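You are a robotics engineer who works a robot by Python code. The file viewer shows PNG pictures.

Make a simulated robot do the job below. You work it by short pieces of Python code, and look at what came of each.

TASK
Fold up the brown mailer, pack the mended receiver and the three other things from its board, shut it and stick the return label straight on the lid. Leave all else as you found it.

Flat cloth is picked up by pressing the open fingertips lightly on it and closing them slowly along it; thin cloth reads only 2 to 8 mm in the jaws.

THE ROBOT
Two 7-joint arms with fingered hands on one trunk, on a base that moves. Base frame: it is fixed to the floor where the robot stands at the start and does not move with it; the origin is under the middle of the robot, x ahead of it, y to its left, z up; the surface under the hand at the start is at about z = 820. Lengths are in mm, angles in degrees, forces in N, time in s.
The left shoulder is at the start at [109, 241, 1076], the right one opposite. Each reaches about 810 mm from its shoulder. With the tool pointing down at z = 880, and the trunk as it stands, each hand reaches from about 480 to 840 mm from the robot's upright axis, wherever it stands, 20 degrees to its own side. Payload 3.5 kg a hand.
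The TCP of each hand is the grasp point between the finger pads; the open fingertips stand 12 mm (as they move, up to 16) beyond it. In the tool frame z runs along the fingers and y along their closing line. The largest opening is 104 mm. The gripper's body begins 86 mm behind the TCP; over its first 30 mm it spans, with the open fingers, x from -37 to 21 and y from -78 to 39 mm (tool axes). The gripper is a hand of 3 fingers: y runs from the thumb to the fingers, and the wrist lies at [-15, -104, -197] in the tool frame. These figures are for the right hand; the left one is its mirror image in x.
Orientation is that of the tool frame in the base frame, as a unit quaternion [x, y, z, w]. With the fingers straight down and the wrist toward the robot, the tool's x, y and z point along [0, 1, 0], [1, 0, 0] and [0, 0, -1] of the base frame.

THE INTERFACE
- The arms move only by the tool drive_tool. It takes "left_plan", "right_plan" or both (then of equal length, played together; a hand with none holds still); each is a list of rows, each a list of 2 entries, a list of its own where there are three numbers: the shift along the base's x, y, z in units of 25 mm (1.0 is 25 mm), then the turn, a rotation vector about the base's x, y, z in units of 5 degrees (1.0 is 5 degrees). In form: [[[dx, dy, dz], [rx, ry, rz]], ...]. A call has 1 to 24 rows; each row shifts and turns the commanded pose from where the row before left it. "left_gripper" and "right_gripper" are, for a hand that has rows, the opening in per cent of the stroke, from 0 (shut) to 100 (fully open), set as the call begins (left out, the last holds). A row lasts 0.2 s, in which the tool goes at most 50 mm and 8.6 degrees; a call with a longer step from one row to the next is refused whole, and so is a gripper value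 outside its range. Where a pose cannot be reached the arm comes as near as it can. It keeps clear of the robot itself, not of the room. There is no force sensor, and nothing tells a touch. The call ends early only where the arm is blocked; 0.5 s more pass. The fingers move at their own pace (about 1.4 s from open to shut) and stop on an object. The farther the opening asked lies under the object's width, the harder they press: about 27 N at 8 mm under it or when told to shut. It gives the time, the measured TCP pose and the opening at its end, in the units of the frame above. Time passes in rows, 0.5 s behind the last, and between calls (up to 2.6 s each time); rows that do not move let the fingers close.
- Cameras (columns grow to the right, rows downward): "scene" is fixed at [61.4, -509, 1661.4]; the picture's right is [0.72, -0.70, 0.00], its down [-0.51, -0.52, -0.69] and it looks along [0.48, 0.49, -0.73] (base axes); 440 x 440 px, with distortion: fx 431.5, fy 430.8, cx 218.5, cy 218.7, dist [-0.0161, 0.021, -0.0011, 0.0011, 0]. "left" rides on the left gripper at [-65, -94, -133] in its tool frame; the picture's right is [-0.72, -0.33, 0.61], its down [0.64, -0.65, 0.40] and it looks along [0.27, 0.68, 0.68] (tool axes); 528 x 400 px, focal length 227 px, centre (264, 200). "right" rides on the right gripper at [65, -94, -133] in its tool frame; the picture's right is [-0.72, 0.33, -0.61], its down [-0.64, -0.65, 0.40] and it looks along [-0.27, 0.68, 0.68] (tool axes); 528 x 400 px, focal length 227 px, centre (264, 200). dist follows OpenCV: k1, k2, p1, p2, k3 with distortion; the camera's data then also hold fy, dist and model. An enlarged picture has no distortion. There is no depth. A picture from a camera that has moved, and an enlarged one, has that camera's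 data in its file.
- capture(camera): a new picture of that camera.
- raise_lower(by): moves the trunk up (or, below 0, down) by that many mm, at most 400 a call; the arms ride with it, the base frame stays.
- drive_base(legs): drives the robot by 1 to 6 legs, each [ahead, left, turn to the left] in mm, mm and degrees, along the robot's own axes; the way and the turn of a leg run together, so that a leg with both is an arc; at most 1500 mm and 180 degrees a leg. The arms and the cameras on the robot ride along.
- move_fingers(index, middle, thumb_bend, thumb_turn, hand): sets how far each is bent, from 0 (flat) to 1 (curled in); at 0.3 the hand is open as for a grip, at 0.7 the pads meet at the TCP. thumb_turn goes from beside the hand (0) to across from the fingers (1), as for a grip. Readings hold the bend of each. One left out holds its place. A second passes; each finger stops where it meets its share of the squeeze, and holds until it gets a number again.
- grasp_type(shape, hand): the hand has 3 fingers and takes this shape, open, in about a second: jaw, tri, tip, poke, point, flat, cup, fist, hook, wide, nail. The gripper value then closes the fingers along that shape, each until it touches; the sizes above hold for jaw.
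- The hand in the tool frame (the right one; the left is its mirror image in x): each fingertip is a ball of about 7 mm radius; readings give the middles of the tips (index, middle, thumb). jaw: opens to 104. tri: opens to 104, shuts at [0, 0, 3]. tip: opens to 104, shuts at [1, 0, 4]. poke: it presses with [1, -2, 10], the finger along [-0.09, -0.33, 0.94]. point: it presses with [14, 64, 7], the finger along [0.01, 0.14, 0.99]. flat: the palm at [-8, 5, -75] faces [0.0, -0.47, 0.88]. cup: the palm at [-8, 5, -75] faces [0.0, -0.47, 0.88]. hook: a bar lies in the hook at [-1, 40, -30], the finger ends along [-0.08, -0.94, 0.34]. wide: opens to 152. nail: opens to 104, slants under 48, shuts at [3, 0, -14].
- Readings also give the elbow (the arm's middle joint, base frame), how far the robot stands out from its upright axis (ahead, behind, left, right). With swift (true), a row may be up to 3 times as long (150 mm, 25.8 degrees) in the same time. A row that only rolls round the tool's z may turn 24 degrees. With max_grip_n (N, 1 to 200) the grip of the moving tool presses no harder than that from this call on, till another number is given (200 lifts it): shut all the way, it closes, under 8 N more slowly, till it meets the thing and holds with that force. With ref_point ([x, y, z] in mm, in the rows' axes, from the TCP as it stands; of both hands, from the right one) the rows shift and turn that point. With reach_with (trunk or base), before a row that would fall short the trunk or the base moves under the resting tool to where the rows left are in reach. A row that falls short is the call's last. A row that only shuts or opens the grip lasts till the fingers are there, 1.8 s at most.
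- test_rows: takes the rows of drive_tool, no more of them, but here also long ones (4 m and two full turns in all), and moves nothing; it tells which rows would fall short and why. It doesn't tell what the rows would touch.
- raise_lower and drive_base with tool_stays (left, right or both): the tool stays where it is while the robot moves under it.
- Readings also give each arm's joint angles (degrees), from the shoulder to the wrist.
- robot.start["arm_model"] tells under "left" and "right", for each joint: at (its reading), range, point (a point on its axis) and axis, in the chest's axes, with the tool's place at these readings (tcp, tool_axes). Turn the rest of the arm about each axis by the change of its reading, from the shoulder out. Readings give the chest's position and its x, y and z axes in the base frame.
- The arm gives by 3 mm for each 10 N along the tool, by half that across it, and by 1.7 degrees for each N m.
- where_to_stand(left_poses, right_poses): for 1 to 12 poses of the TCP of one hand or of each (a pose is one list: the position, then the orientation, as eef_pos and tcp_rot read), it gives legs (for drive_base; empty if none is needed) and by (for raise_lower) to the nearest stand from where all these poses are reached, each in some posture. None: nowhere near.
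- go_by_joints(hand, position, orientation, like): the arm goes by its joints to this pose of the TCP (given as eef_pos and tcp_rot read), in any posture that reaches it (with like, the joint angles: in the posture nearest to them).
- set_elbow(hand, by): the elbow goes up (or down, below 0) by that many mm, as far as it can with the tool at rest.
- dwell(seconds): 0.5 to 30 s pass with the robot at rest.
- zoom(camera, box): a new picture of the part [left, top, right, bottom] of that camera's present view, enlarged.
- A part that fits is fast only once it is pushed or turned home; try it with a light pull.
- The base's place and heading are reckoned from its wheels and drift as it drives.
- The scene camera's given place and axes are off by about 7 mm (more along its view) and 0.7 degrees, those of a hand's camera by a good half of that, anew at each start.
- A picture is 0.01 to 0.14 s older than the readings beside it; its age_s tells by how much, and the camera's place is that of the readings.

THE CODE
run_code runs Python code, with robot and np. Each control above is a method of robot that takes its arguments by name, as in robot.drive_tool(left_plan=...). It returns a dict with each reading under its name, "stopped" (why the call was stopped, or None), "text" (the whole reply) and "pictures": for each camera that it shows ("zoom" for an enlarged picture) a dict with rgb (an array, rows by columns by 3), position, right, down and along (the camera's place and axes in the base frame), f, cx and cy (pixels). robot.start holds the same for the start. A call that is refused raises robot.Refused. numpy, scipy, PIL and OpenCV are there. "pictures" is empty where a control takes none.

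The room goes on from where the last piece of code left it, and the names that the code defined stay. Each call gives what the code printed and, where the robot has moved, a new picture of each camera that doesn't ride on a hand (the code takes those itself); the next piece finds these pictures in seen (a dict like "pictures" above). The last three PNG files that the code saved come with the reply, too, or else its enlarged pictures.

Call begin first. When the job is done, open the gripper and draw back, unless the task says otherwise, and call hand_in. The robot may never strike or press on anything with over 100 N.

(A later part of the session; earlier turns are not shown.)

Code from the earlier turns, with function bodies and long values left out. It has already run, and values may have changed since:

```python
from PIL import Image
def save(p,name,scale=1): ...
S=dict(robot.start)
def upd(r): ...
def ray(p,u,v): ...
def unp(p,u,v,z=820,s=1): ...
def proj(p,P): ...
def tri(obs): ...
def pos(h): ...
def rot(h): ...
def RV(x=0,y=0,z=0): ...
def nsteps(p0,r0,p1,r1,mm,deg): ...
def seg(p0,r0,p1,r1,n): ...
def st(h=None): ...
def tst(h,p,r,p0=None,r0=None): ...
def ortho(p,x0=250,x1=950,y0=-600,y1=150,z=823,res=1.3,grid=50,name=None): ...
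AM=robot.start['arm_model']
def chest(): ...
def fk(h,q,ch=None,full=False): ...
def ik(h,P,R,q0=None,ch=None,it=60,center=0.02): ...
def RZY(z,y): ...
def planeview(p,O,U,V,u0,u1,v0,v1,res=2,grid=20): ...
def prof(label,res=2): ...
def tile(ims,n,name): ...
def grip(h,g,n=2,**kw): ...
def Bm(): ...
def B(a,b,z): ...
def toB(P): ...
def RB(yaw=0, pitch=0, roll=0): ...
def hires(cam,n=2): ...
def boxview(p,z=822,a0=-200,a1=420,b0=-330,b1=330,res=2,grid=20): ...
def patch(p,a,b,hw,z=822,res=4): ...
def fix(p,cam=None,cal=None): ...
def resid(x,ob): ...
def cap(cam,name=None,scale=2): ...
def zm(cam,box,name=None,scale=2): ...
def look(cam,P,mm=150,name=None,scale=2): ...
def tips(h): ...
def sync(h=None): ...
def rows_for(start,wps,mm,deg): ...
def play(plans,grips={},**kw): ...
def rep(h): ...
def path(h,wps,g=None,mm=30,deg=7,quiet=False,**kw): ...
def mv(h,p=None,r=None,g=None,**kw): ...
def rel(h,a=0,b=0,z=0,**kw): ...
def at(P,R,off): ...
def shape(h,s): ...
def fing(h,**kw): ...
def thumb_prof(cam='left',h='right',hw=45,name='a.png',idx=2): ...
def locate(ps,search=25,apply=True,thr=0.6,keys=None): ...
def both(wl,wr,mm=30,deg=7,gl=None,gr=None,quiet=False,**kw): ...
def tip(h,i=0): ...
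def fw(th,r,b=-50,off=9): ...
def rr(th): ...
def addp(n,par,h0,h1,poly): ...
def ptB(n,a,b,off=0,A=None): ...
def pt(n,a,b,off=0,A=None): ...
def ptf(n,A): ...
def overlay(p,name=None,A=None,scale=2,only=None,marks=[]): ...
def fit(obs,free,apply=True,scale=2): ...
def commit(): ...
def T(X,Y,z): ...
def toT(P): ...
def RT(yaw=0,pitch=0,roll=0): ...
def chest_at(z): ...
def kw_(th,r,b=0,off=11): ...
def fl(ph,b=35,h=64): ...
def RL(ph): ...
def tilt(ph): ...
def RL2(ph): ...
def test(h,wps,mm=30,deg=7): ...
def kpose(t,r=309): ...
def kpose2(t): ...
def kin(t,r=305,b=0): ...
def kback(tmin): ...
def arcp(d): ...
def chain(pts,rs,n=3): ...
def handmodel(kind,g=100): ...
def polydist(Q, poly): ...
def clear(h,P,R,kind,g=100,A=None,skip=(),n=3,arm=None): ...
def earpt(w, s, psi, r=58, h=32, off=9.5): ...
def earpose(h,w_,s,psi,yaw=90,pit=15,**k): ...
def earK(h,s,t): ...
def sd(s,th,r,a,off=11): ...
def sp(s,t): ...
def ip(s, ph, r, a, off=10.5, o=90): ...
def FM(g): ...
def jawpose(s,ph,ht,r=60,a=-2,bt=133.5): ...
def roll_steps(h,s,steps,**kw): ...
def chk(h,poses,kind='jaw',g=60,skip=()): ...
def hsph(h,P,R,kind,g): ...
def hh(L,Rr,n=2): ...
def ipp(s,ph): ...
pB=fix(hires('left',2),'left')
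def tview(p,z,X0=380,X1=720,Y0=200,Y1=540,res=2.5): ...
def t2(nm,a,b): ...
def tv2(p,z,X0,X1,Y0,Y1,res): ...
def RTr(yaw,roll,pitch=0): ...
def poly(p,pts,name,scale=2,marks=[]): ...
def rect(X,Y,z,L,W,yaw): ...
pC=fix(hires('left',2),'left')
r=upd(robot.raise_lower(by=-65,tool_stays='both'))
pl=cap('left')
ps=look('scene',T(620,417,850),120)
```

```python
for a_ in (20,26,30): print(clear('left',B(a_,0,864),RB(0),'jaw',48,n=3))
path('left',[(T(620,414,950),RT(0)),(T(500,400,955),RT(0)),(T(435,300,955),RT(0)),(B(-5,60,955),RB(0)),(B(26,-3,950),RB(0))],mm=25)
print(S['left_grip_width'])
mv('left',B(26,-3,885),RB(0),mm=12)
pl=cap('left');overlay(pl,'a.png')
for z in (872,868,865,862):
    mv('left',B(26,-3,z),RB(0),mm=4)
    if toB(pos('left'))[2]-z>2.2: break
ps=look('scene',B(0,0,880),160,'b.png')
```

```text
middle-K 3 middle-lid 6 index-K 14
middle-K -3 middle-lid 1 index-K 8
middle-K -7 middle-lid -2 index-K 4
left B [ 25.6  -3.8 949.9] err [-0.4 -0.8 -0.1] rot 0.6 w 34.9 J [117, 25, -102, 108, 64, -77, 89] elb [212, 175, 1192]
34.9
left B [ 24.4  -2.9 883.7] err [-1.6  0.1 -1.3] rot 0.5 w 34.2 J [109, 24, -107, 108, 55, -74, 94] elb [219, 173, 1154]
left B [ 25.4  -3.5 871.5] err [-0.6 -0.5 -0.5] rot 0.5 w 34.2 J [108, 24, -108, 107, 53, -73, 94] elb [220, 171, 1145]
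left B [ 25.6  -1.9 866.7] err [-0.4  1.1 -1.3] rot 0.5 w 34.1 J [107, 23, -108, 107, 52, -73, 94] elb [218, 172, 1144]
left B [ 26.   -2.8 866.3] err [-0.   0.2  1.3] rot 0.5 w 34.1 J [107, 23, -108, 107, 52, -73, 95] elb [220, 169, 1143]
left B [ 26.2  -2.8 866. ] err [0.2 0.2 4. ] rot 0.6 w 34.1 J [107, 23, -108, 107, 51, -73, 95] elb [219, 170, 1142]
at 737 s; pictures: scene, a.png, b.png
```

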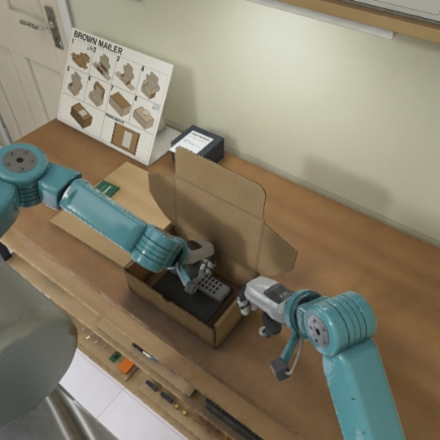

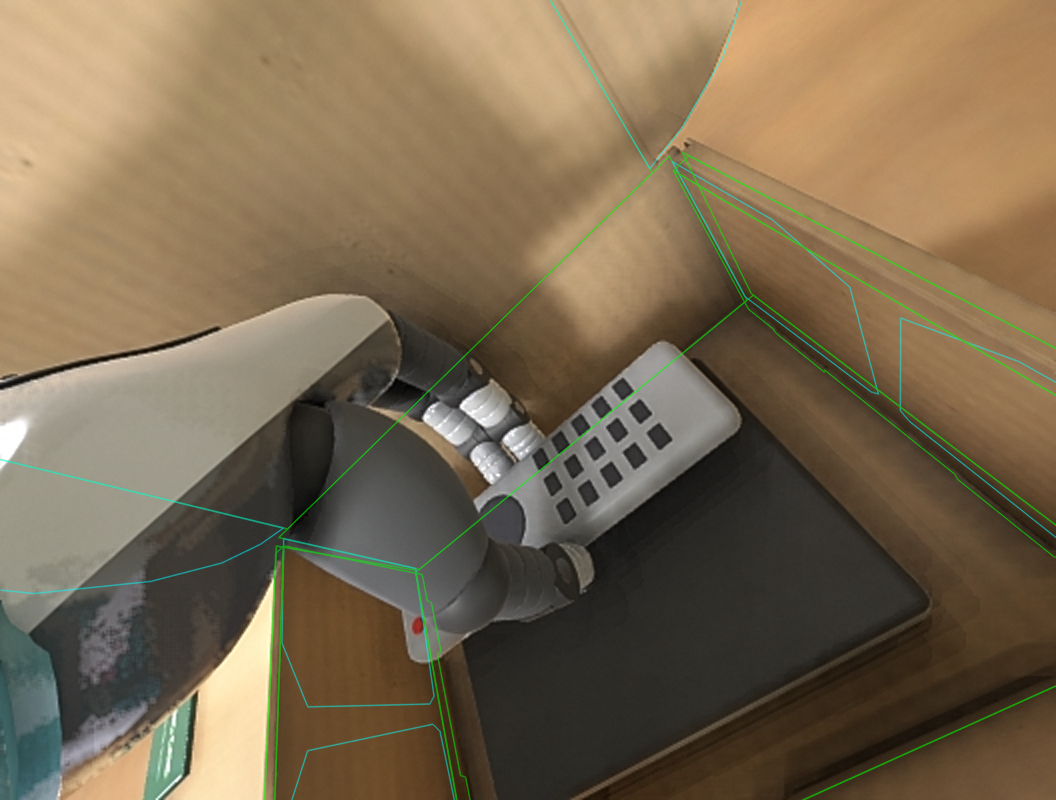

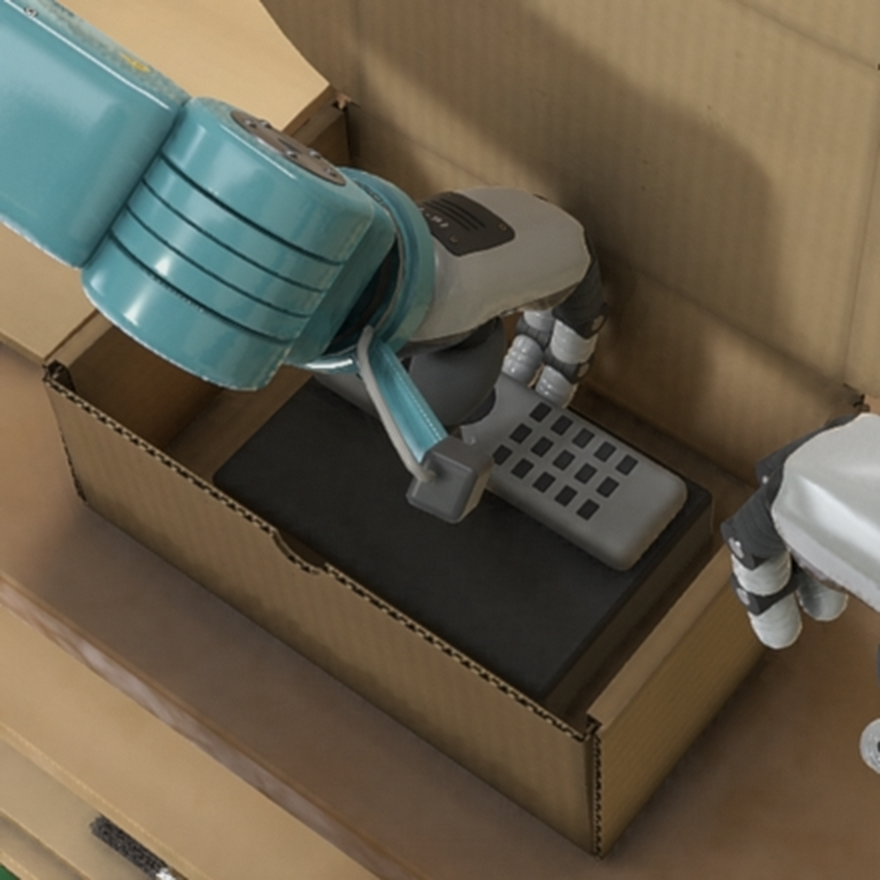

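```python
mv('left',B(26,-3,866),RB(0),quiet=True)
grip('left',44,3)
mv('left',B(25,-3,892),RB(0),mm=7,quiet=True)
path('left',[(B(5,-3,920),RB(0)),(B(-10,0,965),RB(0)),(B(-15,180,965),RB(0))],mm=25,quiet=True)
pl=cap('left');overlay(pl,'c.png')
path('left',[(T(450,400,950),RT(3)),(T(548,465,880),RT(5.5))],g=100,mm=25)
mv('left',T(548.5,464,852),RT(5.5),mm=10)
print(S['left_grip_width'],toT(tips('left')))
pl=cap('left');poly(pl,[rect(548,465,834,92,61,5.5)],'a.png',marks=list(tips('left')))
ps=look('scene',T(548,465,850),120);poly(ps,[rect(548,465,834,92,61,5.5)],'b.png',marks=list(tips('left')))
```

```text
left B [106.5 410.4 877.7] err [ 0.5  0.4 -2.3] rot 0.4 w 98.1 J [107, 65, -109, 78, 80, -43, 25] elb [56, 315, 1137]
left B [105.7 410.1 851.7] err [-0.8  1.1 -0.3] rot 0.3 w 98.1 J [104, 64, -109, 76, 79, -40, 27] elb [63, 313, 1122]
98.1 [[605.9 464.8 848.8]
 [605.2 481.5 847.7]
 [489.1 459.9 850.2]]
at 748 s; pictures: scene, c.png, a.png, b.png
```

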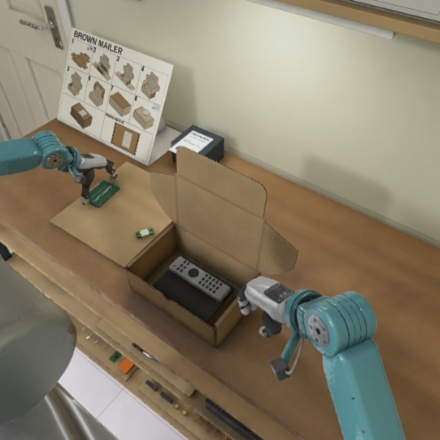

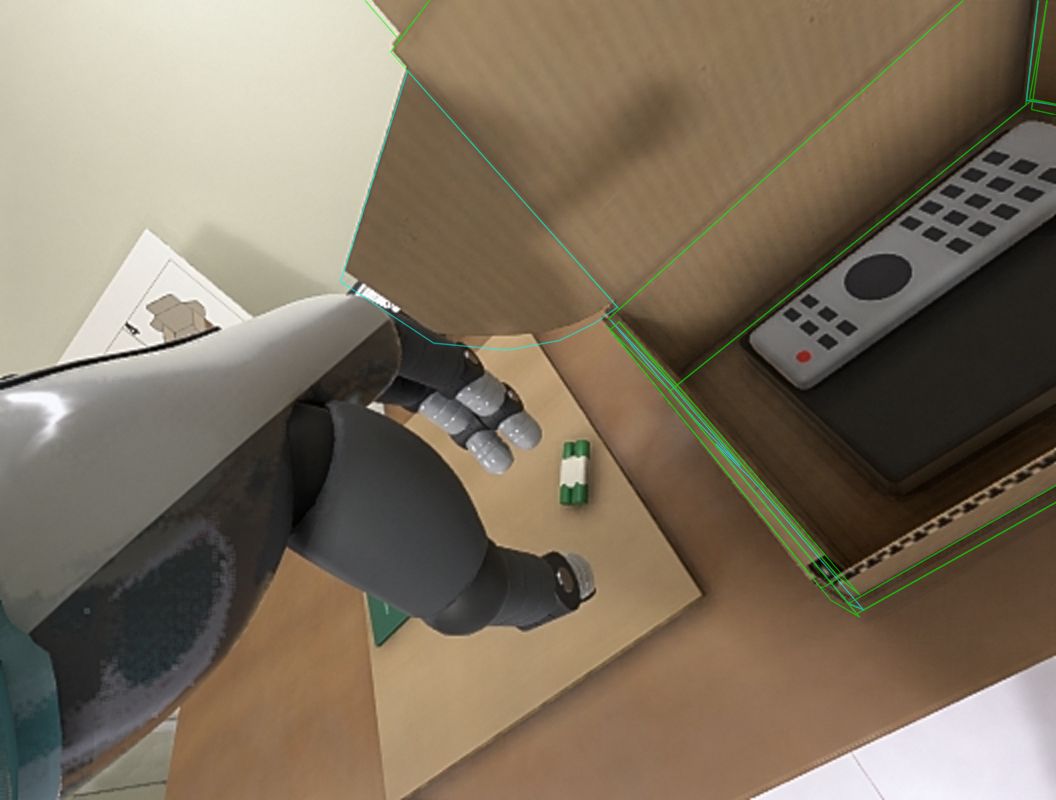

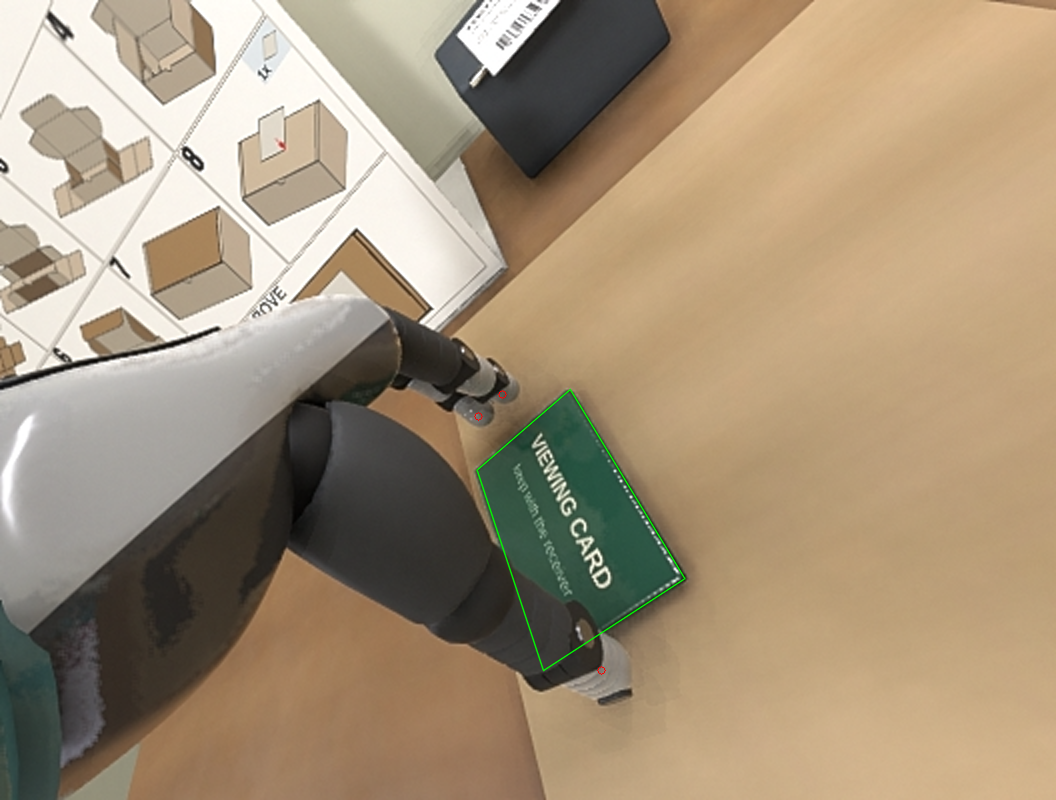

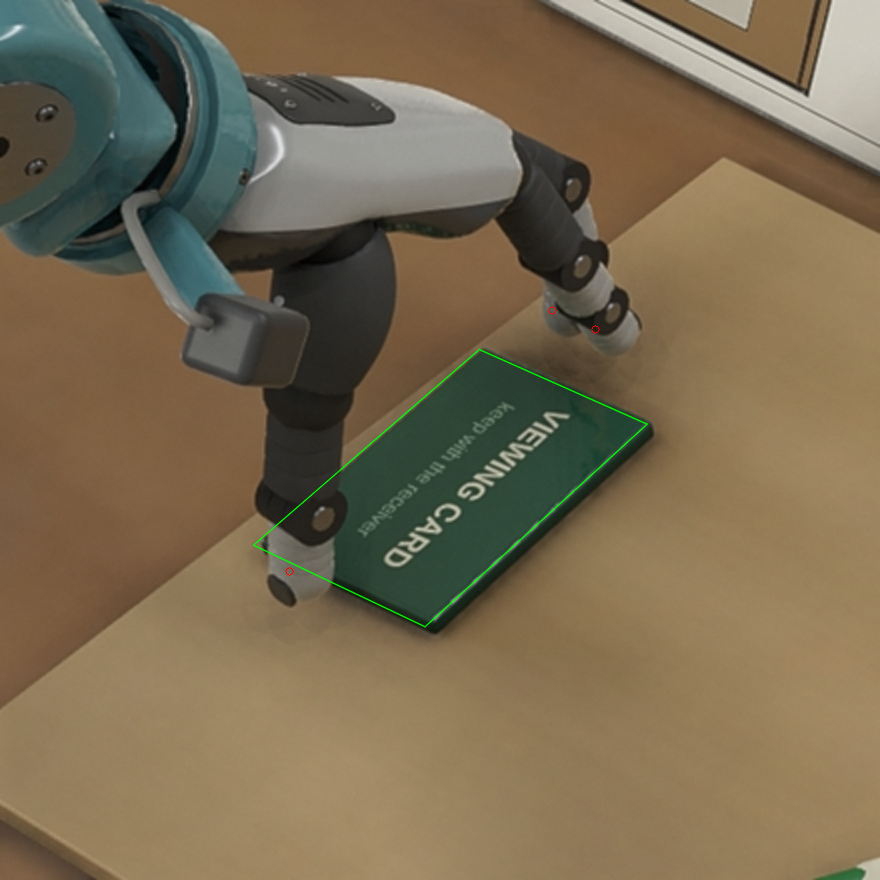

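```python
R_=RT(5.5,1)
for z in (845,842,840,838.5,837):
    mv('left',T(549,463.5,z),R_,mm=4,quiet=True);print(z,toT(pos('left')),toT(tips('left'))[:,2])
    if pos('left')[2]-z>1.3: break
grip('left',0,3,max_grip_n=12);grip('left',0,2);rep('left');print(toT(tips('left')))
rel('left',0,0,24,mm=5)
pl=cap('left');poly(pl,[rect(548,465,856,92,61,5.5)],'a.png',marks=list(tips('left')))
ps=look('scene',T(548,465,850),120);poly(ps,[rect(548,465,856,92,61,5.5)],'b.png',marks=list(tips('left')))
```

```text
845 [548.4 464.6 845.2] [842.9 841.7 843.1]
842 [549.4 463.9 841.5] [839.2 838.  839.4]
840 [549.6 464.4 839.5] [837.4 836.1 837.2]
838.5 [549.7 464.4 839.2] [837.1 836.  836.8]
837 [550.  464.3 838.8] [837.  835.8 836.2]
left B [107.7 409.6 840.5] err [0.7 1.1 3.5] rot 0.4 w 85.6 J [102, 64, -109, 76, 77, -37, 28] elb [61, 310, 1118]
[[602.3 463.9 837.3]
 [599.7 480.7 836.7]
 [500.5 459.9 837.2]]
left B [107.  408.3 859.6] err [ 0.  -0.2 -1.4] rot 0.5 w 54.1 J [104, 65, -108, 78, 78, -40, 27] elb [60, 312, 1124]
at 754 s; pictures: scene, a.png, b.png
```

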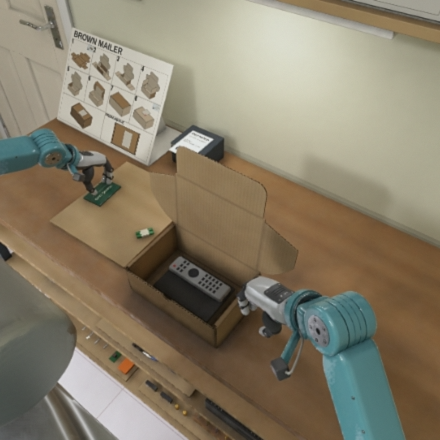

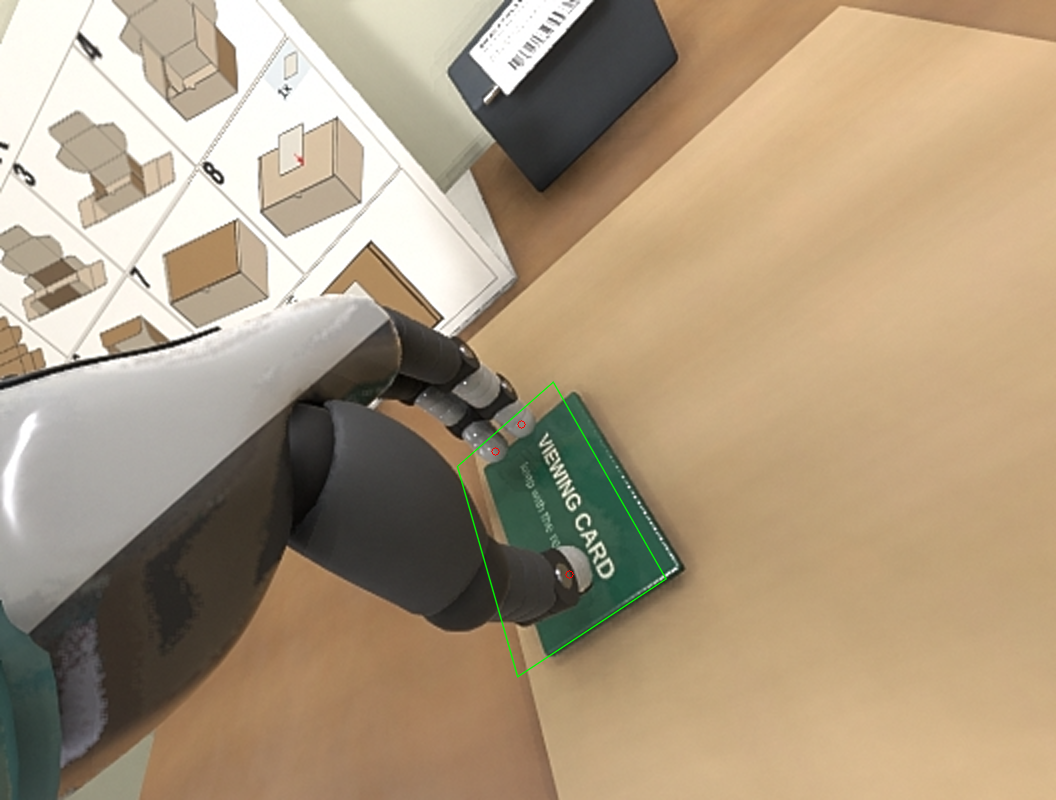

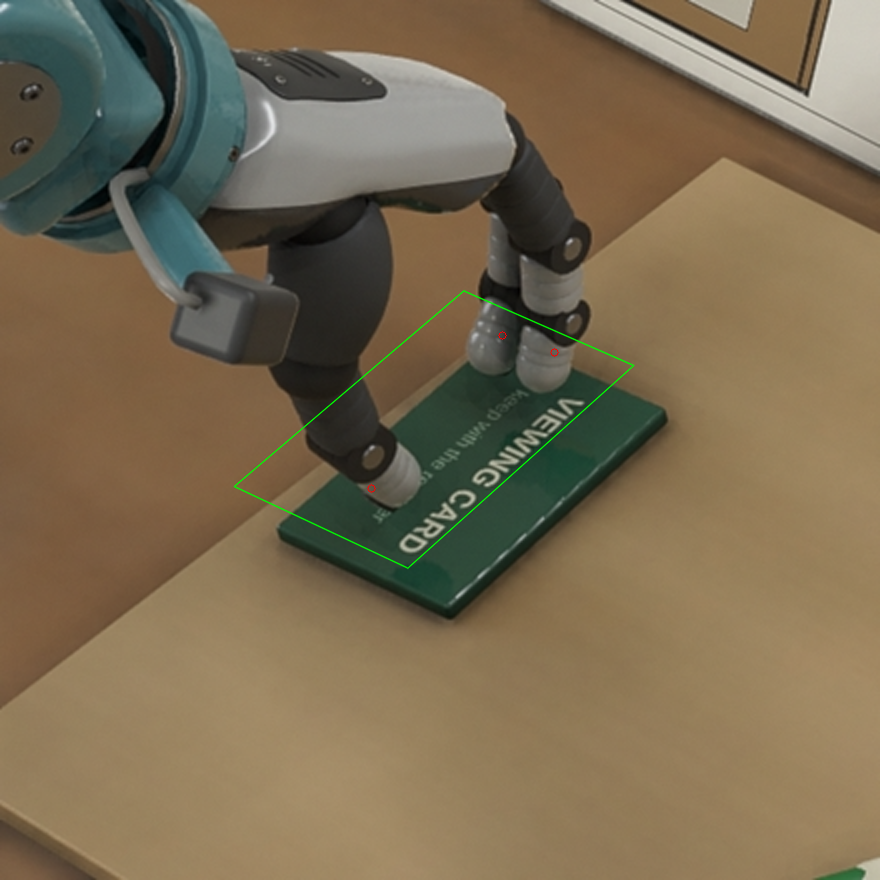

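```python
mv('left',T(520,440,900),RT(0),quiet=True)
shape('left','nail');upd(robot.dwell(seconds=1))
for g in (100,80,72,66,60,54,48,40):
    grip('left',g,3,max_grip_n=200);upd(robot.dwell(seconds=0.5));print(g,S['left_grip_width'],S['left_bend'],S['left_fingertips'])
    if g in (72,60): look('scene',pos('left')+[0,0,20],80,'a.png' if g==72 else 'b.png')
for yaw,roll in ((95,0),(-85,0),(-85,10),(-85,15),(-60,0),(-45,0)):
    for q0 in ([80,45,-85,80,90,-70,0],[60,30,-60,80,20,-60,90]):
        q,e,er,m,pts=ik('left',T(554,465,820),RT(yaw,0,roll),q0);print(yaw,roll,'e %.0f %.0f m %.0f'%(e,er,m),np.round(q).astype(int).tolist())
print(AM['left']['range'])
```

```text
100 94.7 [0.33, 0.93, 0.34, 0.98] [[-0.1, 54.6, 3.9], [9.0, -3.9, -46.8], [0.9, -59.2, 2.1]]
80 85.4 [0.38, 0.94, 0.36, 0.99] [[-0.1, 48.3, 3.6], [8.9, -3.7, -48.0], [0.2, -47.8, 4.3]]
72 78.5 [0.41, 0.93, 0.39, 0.99] [[0.0, 43.9, 3.9], [8.5, -3.0, -46.5], [0.2, -45.9, 2.3]]
66 69.2 [0.44, 0.93, 0.42, 1.0] [[0.4, 41.9, 0.5], [8.5, -3.0, -46.5], [3.2, -42.5, 1.0]]
60 62.3 [0.49, 0.93, 0.38, 1.0] [[-0.6, 37.5, -2.7], [8.6, -4.5, -47.5], [0.4, -38.8, -3.7]]
54 55.4 [0.54, 0.93, 0.38, 1.0] [[0.7, 34.7, -8.5], [8.6, -4.5, -47.5], [0.0, -36.5, -8.2]]
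48 49.6 [0.58, 0.93, 0.38, 1.0] [[0.4, 31.6, -12.1], [8.6, -4.5, -47.5], [0.3, -32.2, -14.0]]
40 41.8 [0.64, 0.93, 0.42, 1.0] [[-1.2, 28.0, -13.5], [8.6, -4.5, -47.5], [-0.6, -27.7, -15.1]]
95 0 e 0 0 m 23 [88, 36, -86, 47, 50, -92, 109]
95 0 e 0 0 m 17 [77, 32, -56, 47, 25, -98, 101]
-85 0 e 60 2 m 17 [87, 40, -64, 19, 105, -94, -107]
-85 0 e 60 2 m 0 [91, 33, -63, 2, 101, -97, -116]
-85 10 e 33 1 m 0 [89, 34, -61, 2, 104, -91, -123]
-85 10 e 28 1 m 8 [87, 37, -60, 10, 105, -88, -119]
-85 15 e 19 0 m 2 [87, 35, -58, 4, 104, -87, -126]
-85 15 e 19 0 m 18 [83, 42, -57, 20, 106, -85, -118]
-60 0 e 23 0 m 2 [88, 35, -60, 4, 104, -83, -97]
-60 0 e 21 2 m 25 [80, 44, -56, 27, 103, -78, -85]
-45 0 e 0 0 m 25 [80, 45, -59, 27, 105, -70, -73]
-45 0 e 0 0 m 25 [79, 44, -56, 27, 102, -71, -73]
[[-66.0, 170.0], [-23.0, 147.0], [-147.0, 147.0], [2.0, 144.0], [-164.0, 164.0], [-115.0, 115.0], [-172.0, 172.0]]
at 773 s; pictures: scene, a.png, b.png
```

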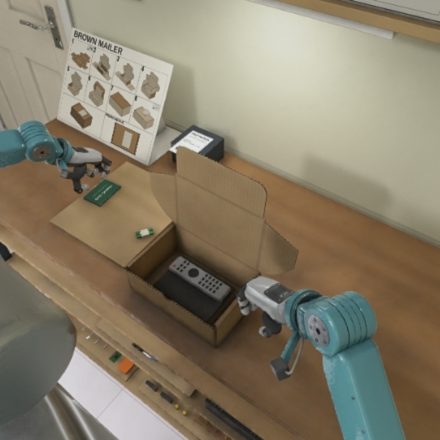

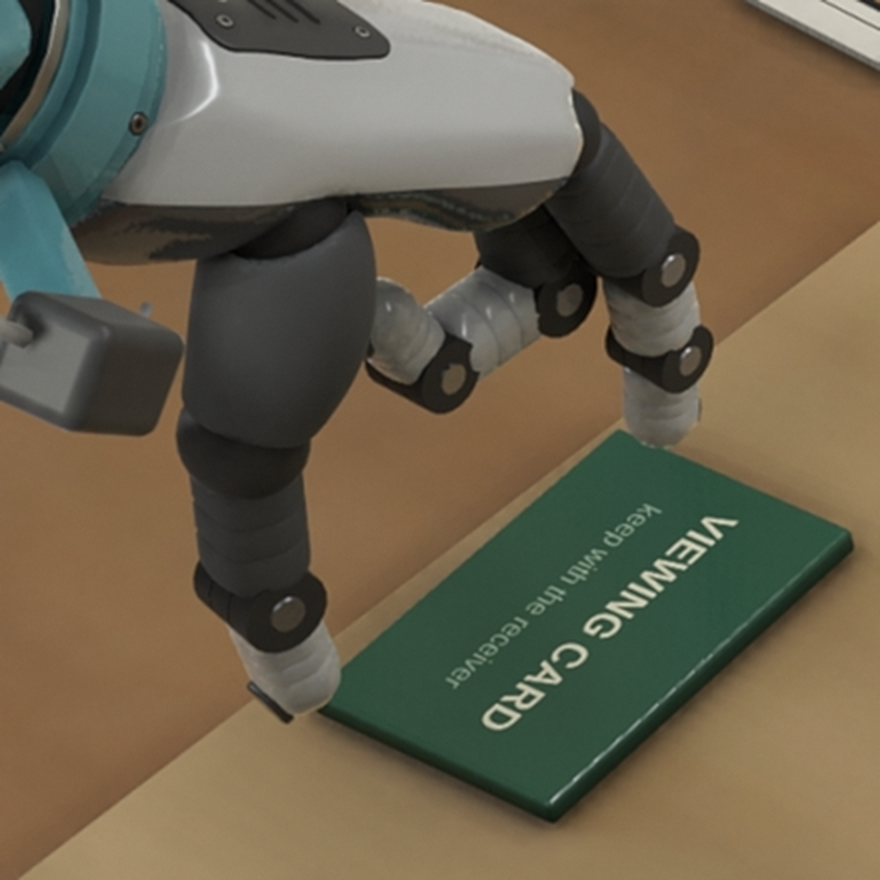

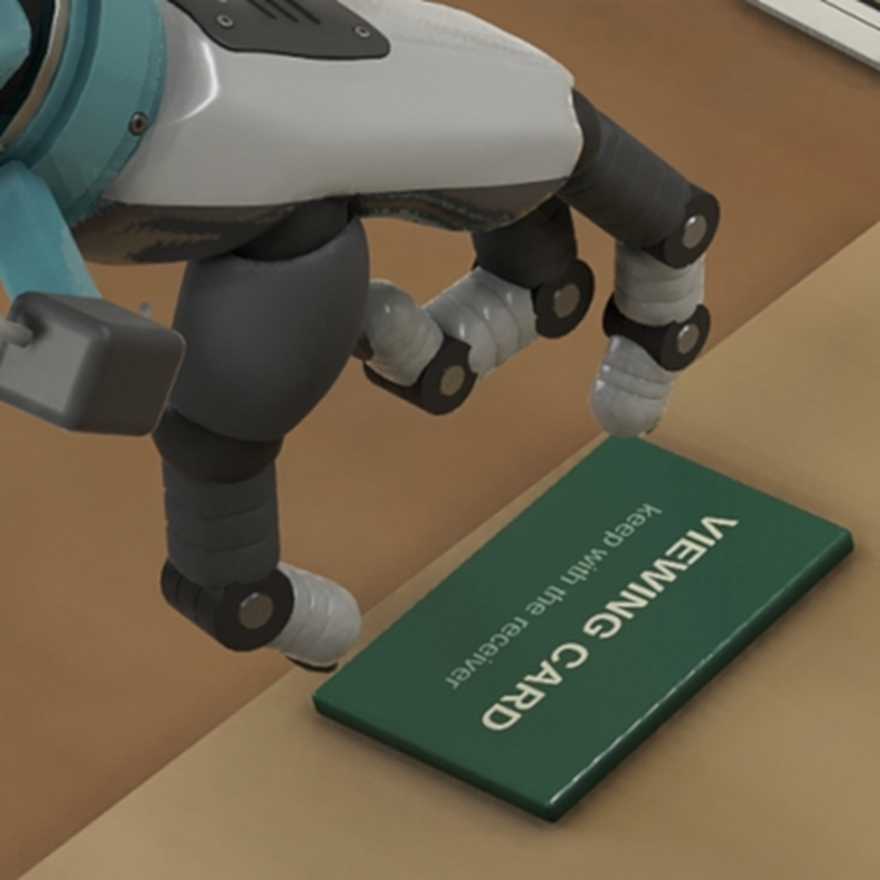

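```python
mv('left',T(500,480,900),RT(0),quiet=True)
shape('left','jaw');grip('left',48,3)
pl=look('left',T(554,475,830),90,'a.png')
ps=look('scene',T(554,475,830),100)
Image.fromarray(np.hstack([tv2(pl,833,490,620,410,530,5),tv2(ps,833,490,620,410,530,5)])).save('b.png')
Image.fromarray(np.hstack([tv2(pl,828,490,620,410,530,5),tv2(ps,828,490,620,410,530,5)])).save('c.png')
print(S['left_fingertips'])
```

```text
[[-6.2, 31.5, 4.1], [11.1, 31.9, 3.3], [0.4, -33.6, 3.1]]
at 777 s; pictures: scene, a.png, b.png, c.png
```

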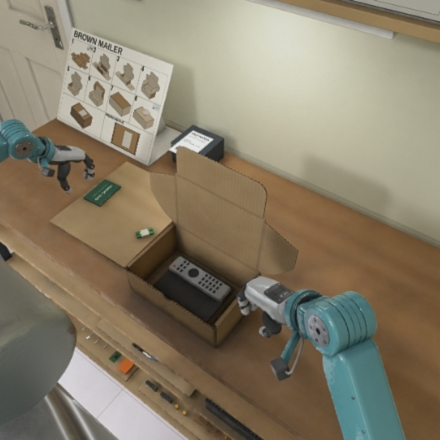

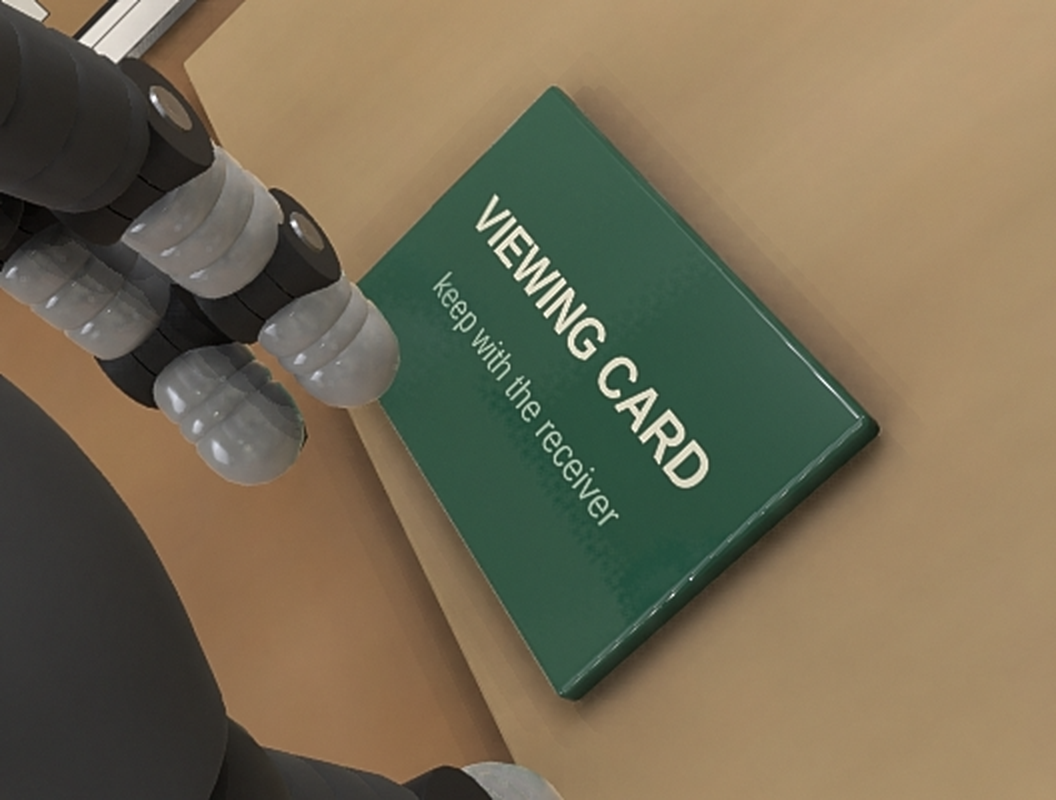

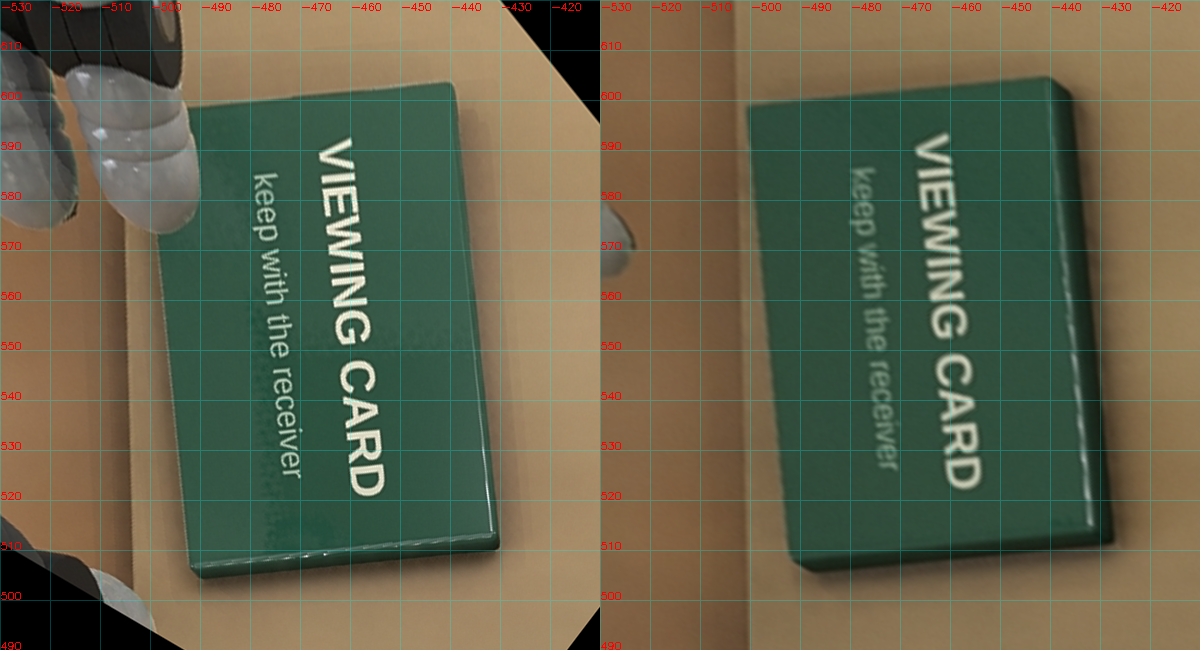

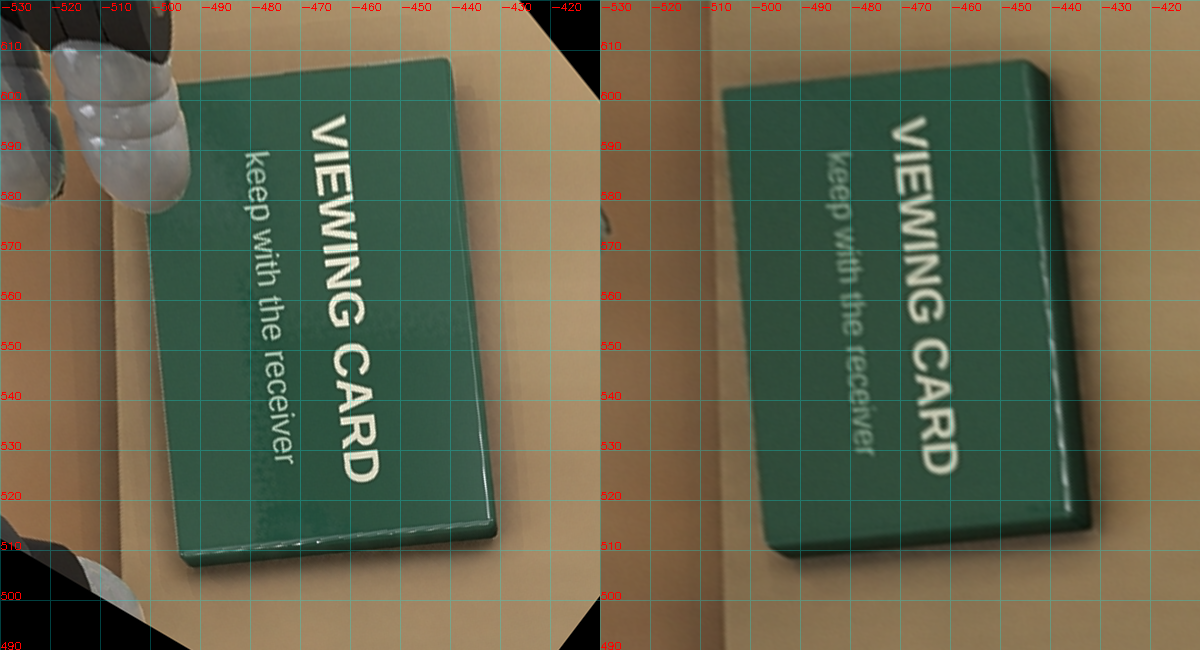

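```python
R_=RT(-8.1);off=np.array([5.75,-0.85,0])
mv('left',*at(T(555.5,420,860),R_,off),quiet=True)
mv('left',*at(T(555.5,420,840.2),R_,off),mm=5);print(toT(tips('left')))
mv('left',*at(T(555.5,463.5,840.2),R_,off),mm=4);print(toT(tips('left')))
mv('left',*at(T(555.5,457,843),R_,off),mm=5,quiet=True)
mv('left',*at(T(555.5,457,870),R_,off),quiet=True)
mv('left',T(510,515,900),RT(0),quiet=True)
shape('left','tip');grip('left',100,4);upd(robot.dwell(seconds=1));print(S['left_grip_width'],S['left_fingertips'])
pl=look('left',T(554,500,830),90,'a.png')
ps=look('scene',T(554,500,830),100)
Image.fromarray(np.hstack([tv2(pl,833,490,620,440,560,5),tv2(ps,833,490,620,440,560,5)])).save('b.png')
```

```text
left B [112.8 359.9 840. ] err [-0.7  0.7 -0.2] rot 0.3 w 50.1 J [103, 61, -109, 77, 87, -36, 12] elb [80, 307, 1116]
[[585.1 404.2 835.9]
 [588.  421.2 836.7]
 [521.6 420.2 836.9]]
left B [112.2 401.8 841.1] err [-1.3 -0.9  0.9] rot 0.3 w 50.3 J [100, 63, -105, 70, 96, -37, -2] elb [70, 309, 1109]
[[584.4 444.9 837. ]
 [587.4 463.1 837.9]
 [521.  462.  837.9]]
95.6 [[0.1, 57.4, 2.5], [9.0, -3.6, -46.3], [-0.3, -60.3, 0.9]]
at 788 s; pictures: scene, a.png, b.png
```

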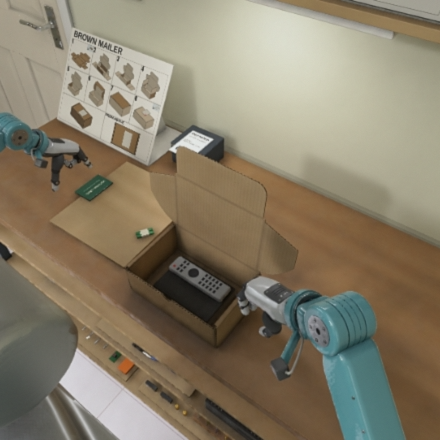

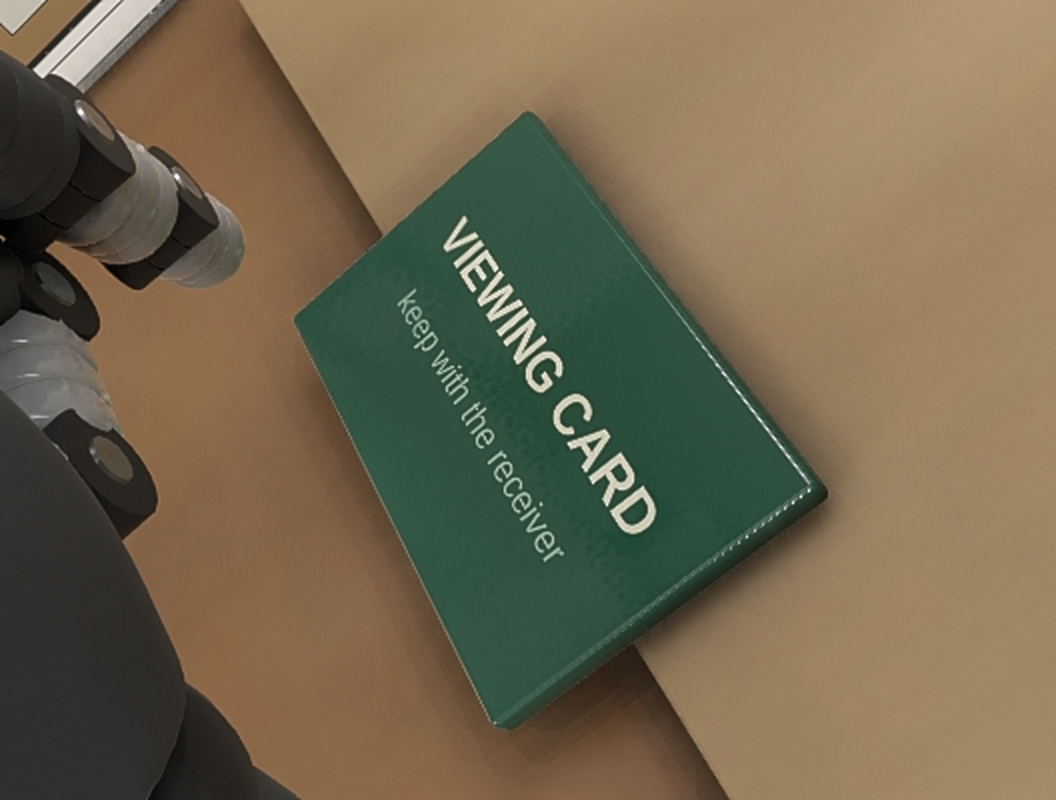

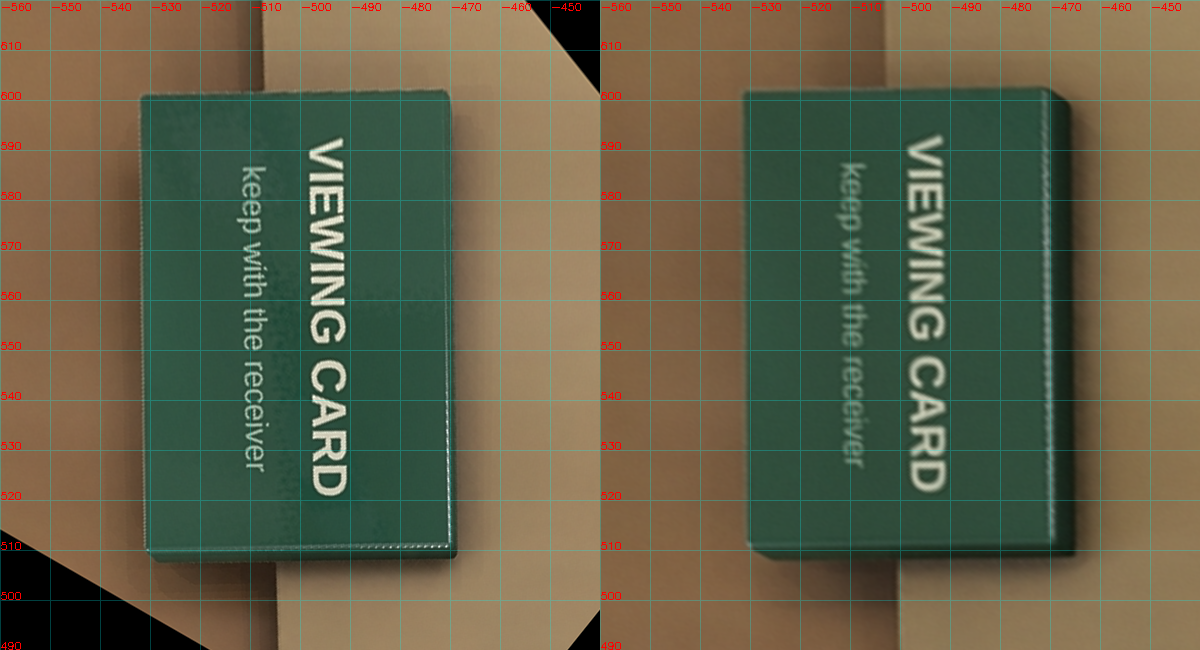

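```python
R_=RT(0.8,0.8)
mv('left',T(557.3,516.5,860),R_,quiet=True);print(toT(tips('left')))
e=toT(pos('left'))-[557.3,516.5,860];print(e)
mv('left',T(557.3,516.5,833.3),R_,mm=6);print(toT(tips('left')))
grip('left',0,3,max_grip_n=12);grip('left',0,2);rep('left');print(toT(tips('left')))
pl=cap('left','c.png')
rel('left',0,0,20,mm=5);print(toT(tips('left')))
pl=cap('left');poly(pl,[rect(555.8,500.8,853,91.5,61,.8)],'a.png',marks=list(tips('left')))
ps=look('scene',T(555,500,850),120);poly(ps,[rect(555.8,500.8,853,91.5,61,.8)],'b.png',marks=list(tips('left')))
```

```text
[[616.  516.8 856. ]
 [554.8 524.9 904.6]
 [499.4 516.1 857.9]]
[ 1.3 -0.3 -1.7]
left B [116.9 460.6 834.1] err [ 1.6 -0.9  0.8] rot 0.7 w 95.6 J [102, 62, -110, 61, 101, -36, -2] elb [76, 310, 1108]
[[616.3 516.2 831.8]
 [555.1 524.3 880.4]
 [499.7 515.5 833.7]]
left B [114.7 461.4 833.7] err [-0.6 -0.1  0.4] rot 0.7 w 93.5 J [102, 62, -110, 61, 101, -35, -2] elb [73, 307, 1109]
[[608.8 517.6 829.7]
 [553.5 524.5 891.8]
 [505.1 515.4 830.7]]
left B [114.6 462.9 853. ] err [-0.7  1.4 -0.3] rot 0.5 w 93.5 J [104, 64, -109, 63, 100, -38, -1] elb [66, 313, 1117]
[[608.5 518.1 848.9]
 [553.3 526.6 910.6]
 [504.9 516.7 850. ]]
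at 795 s; pictures: scene, c.png, a.png, b.png
```

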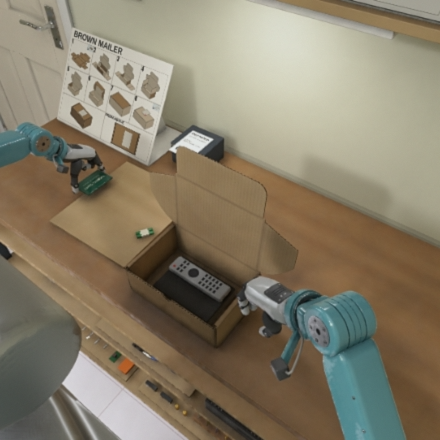

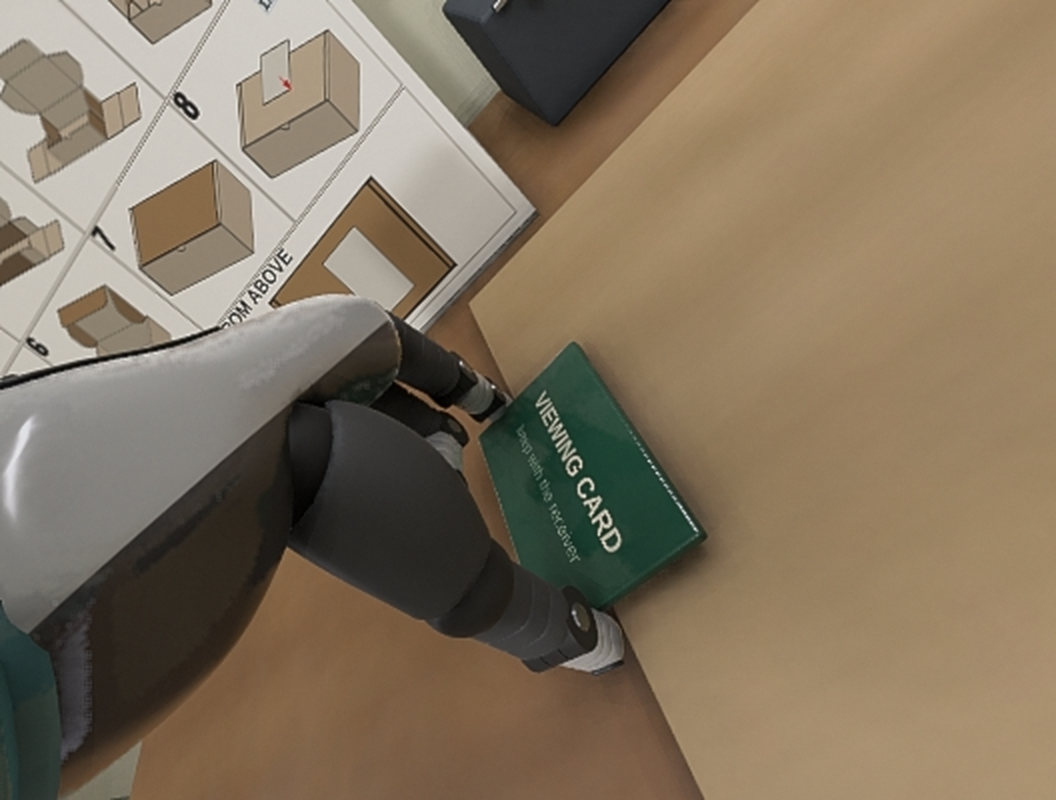

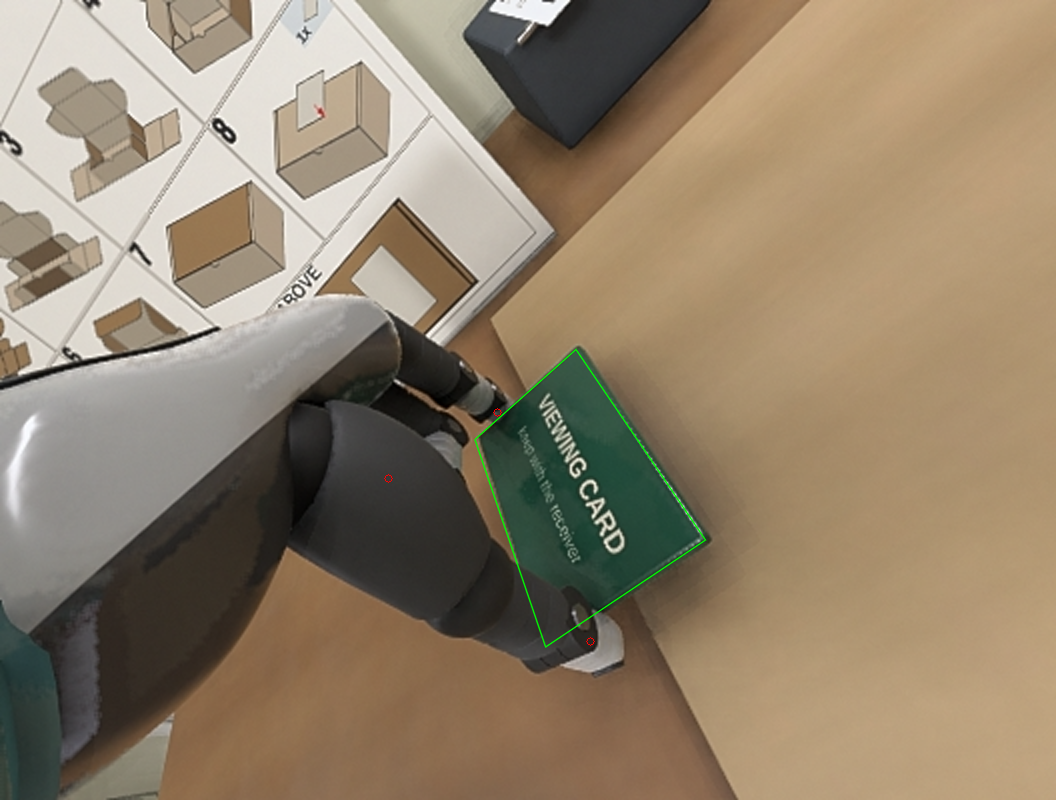

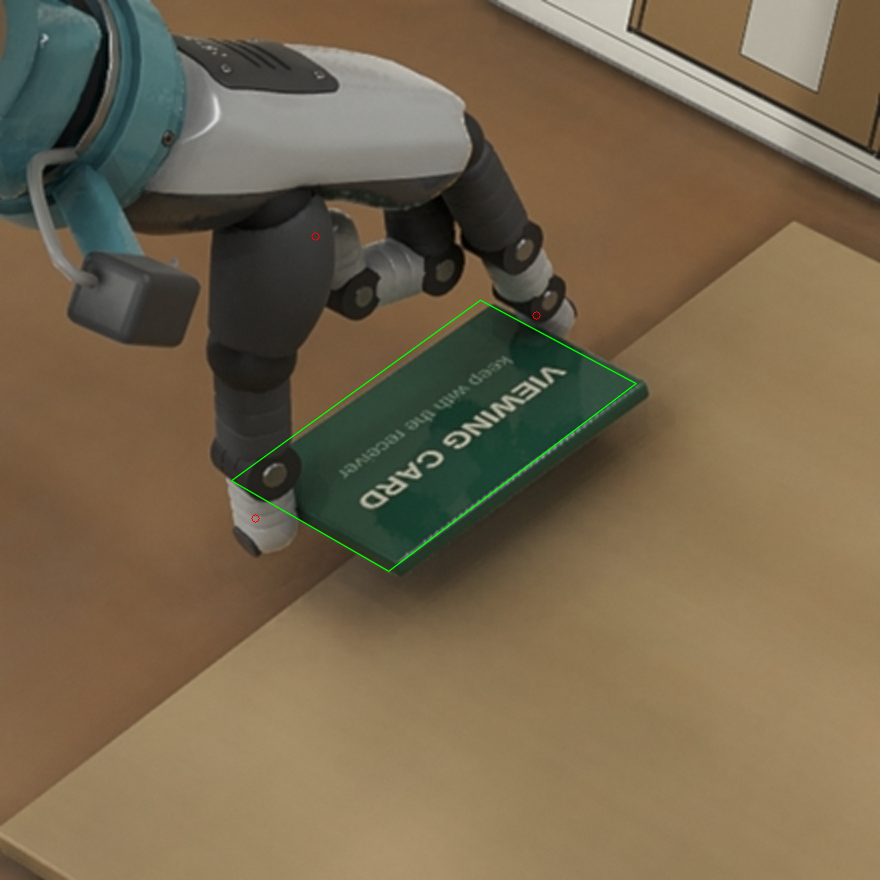

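```python
path('left',[(T(550,505,900),RT(0)),(T(470,430,950),RT(-30))],mm=18,deg=5,quiet=True);print(S['left_grip_width'])
ps=look('scene',B(0,0,880),170);overlay(ps,'a.png')
path('left',[(T(430,300,960),RT(-60)),(B(-14,100,960),RB(-90)),(B(-14,-25,950),RB(-90))],mm=18,deg=5);print(S['left_grip_width'])
pl=cap('left');overlay(pl,'b.png')
pr=cap('right');overlay(pr,'c.png')
```

```text
93.6
left B [-13.8 -24.8 949.1] err [ 0.2  0.2 -0.9] rot 0.3 w 0.0 J [110, 31, -98, 94, 117, -54, -34] elb [195, 206, 1163]
0.0
at 803 s; pictures: scene, a.png, b.png, c.png
```

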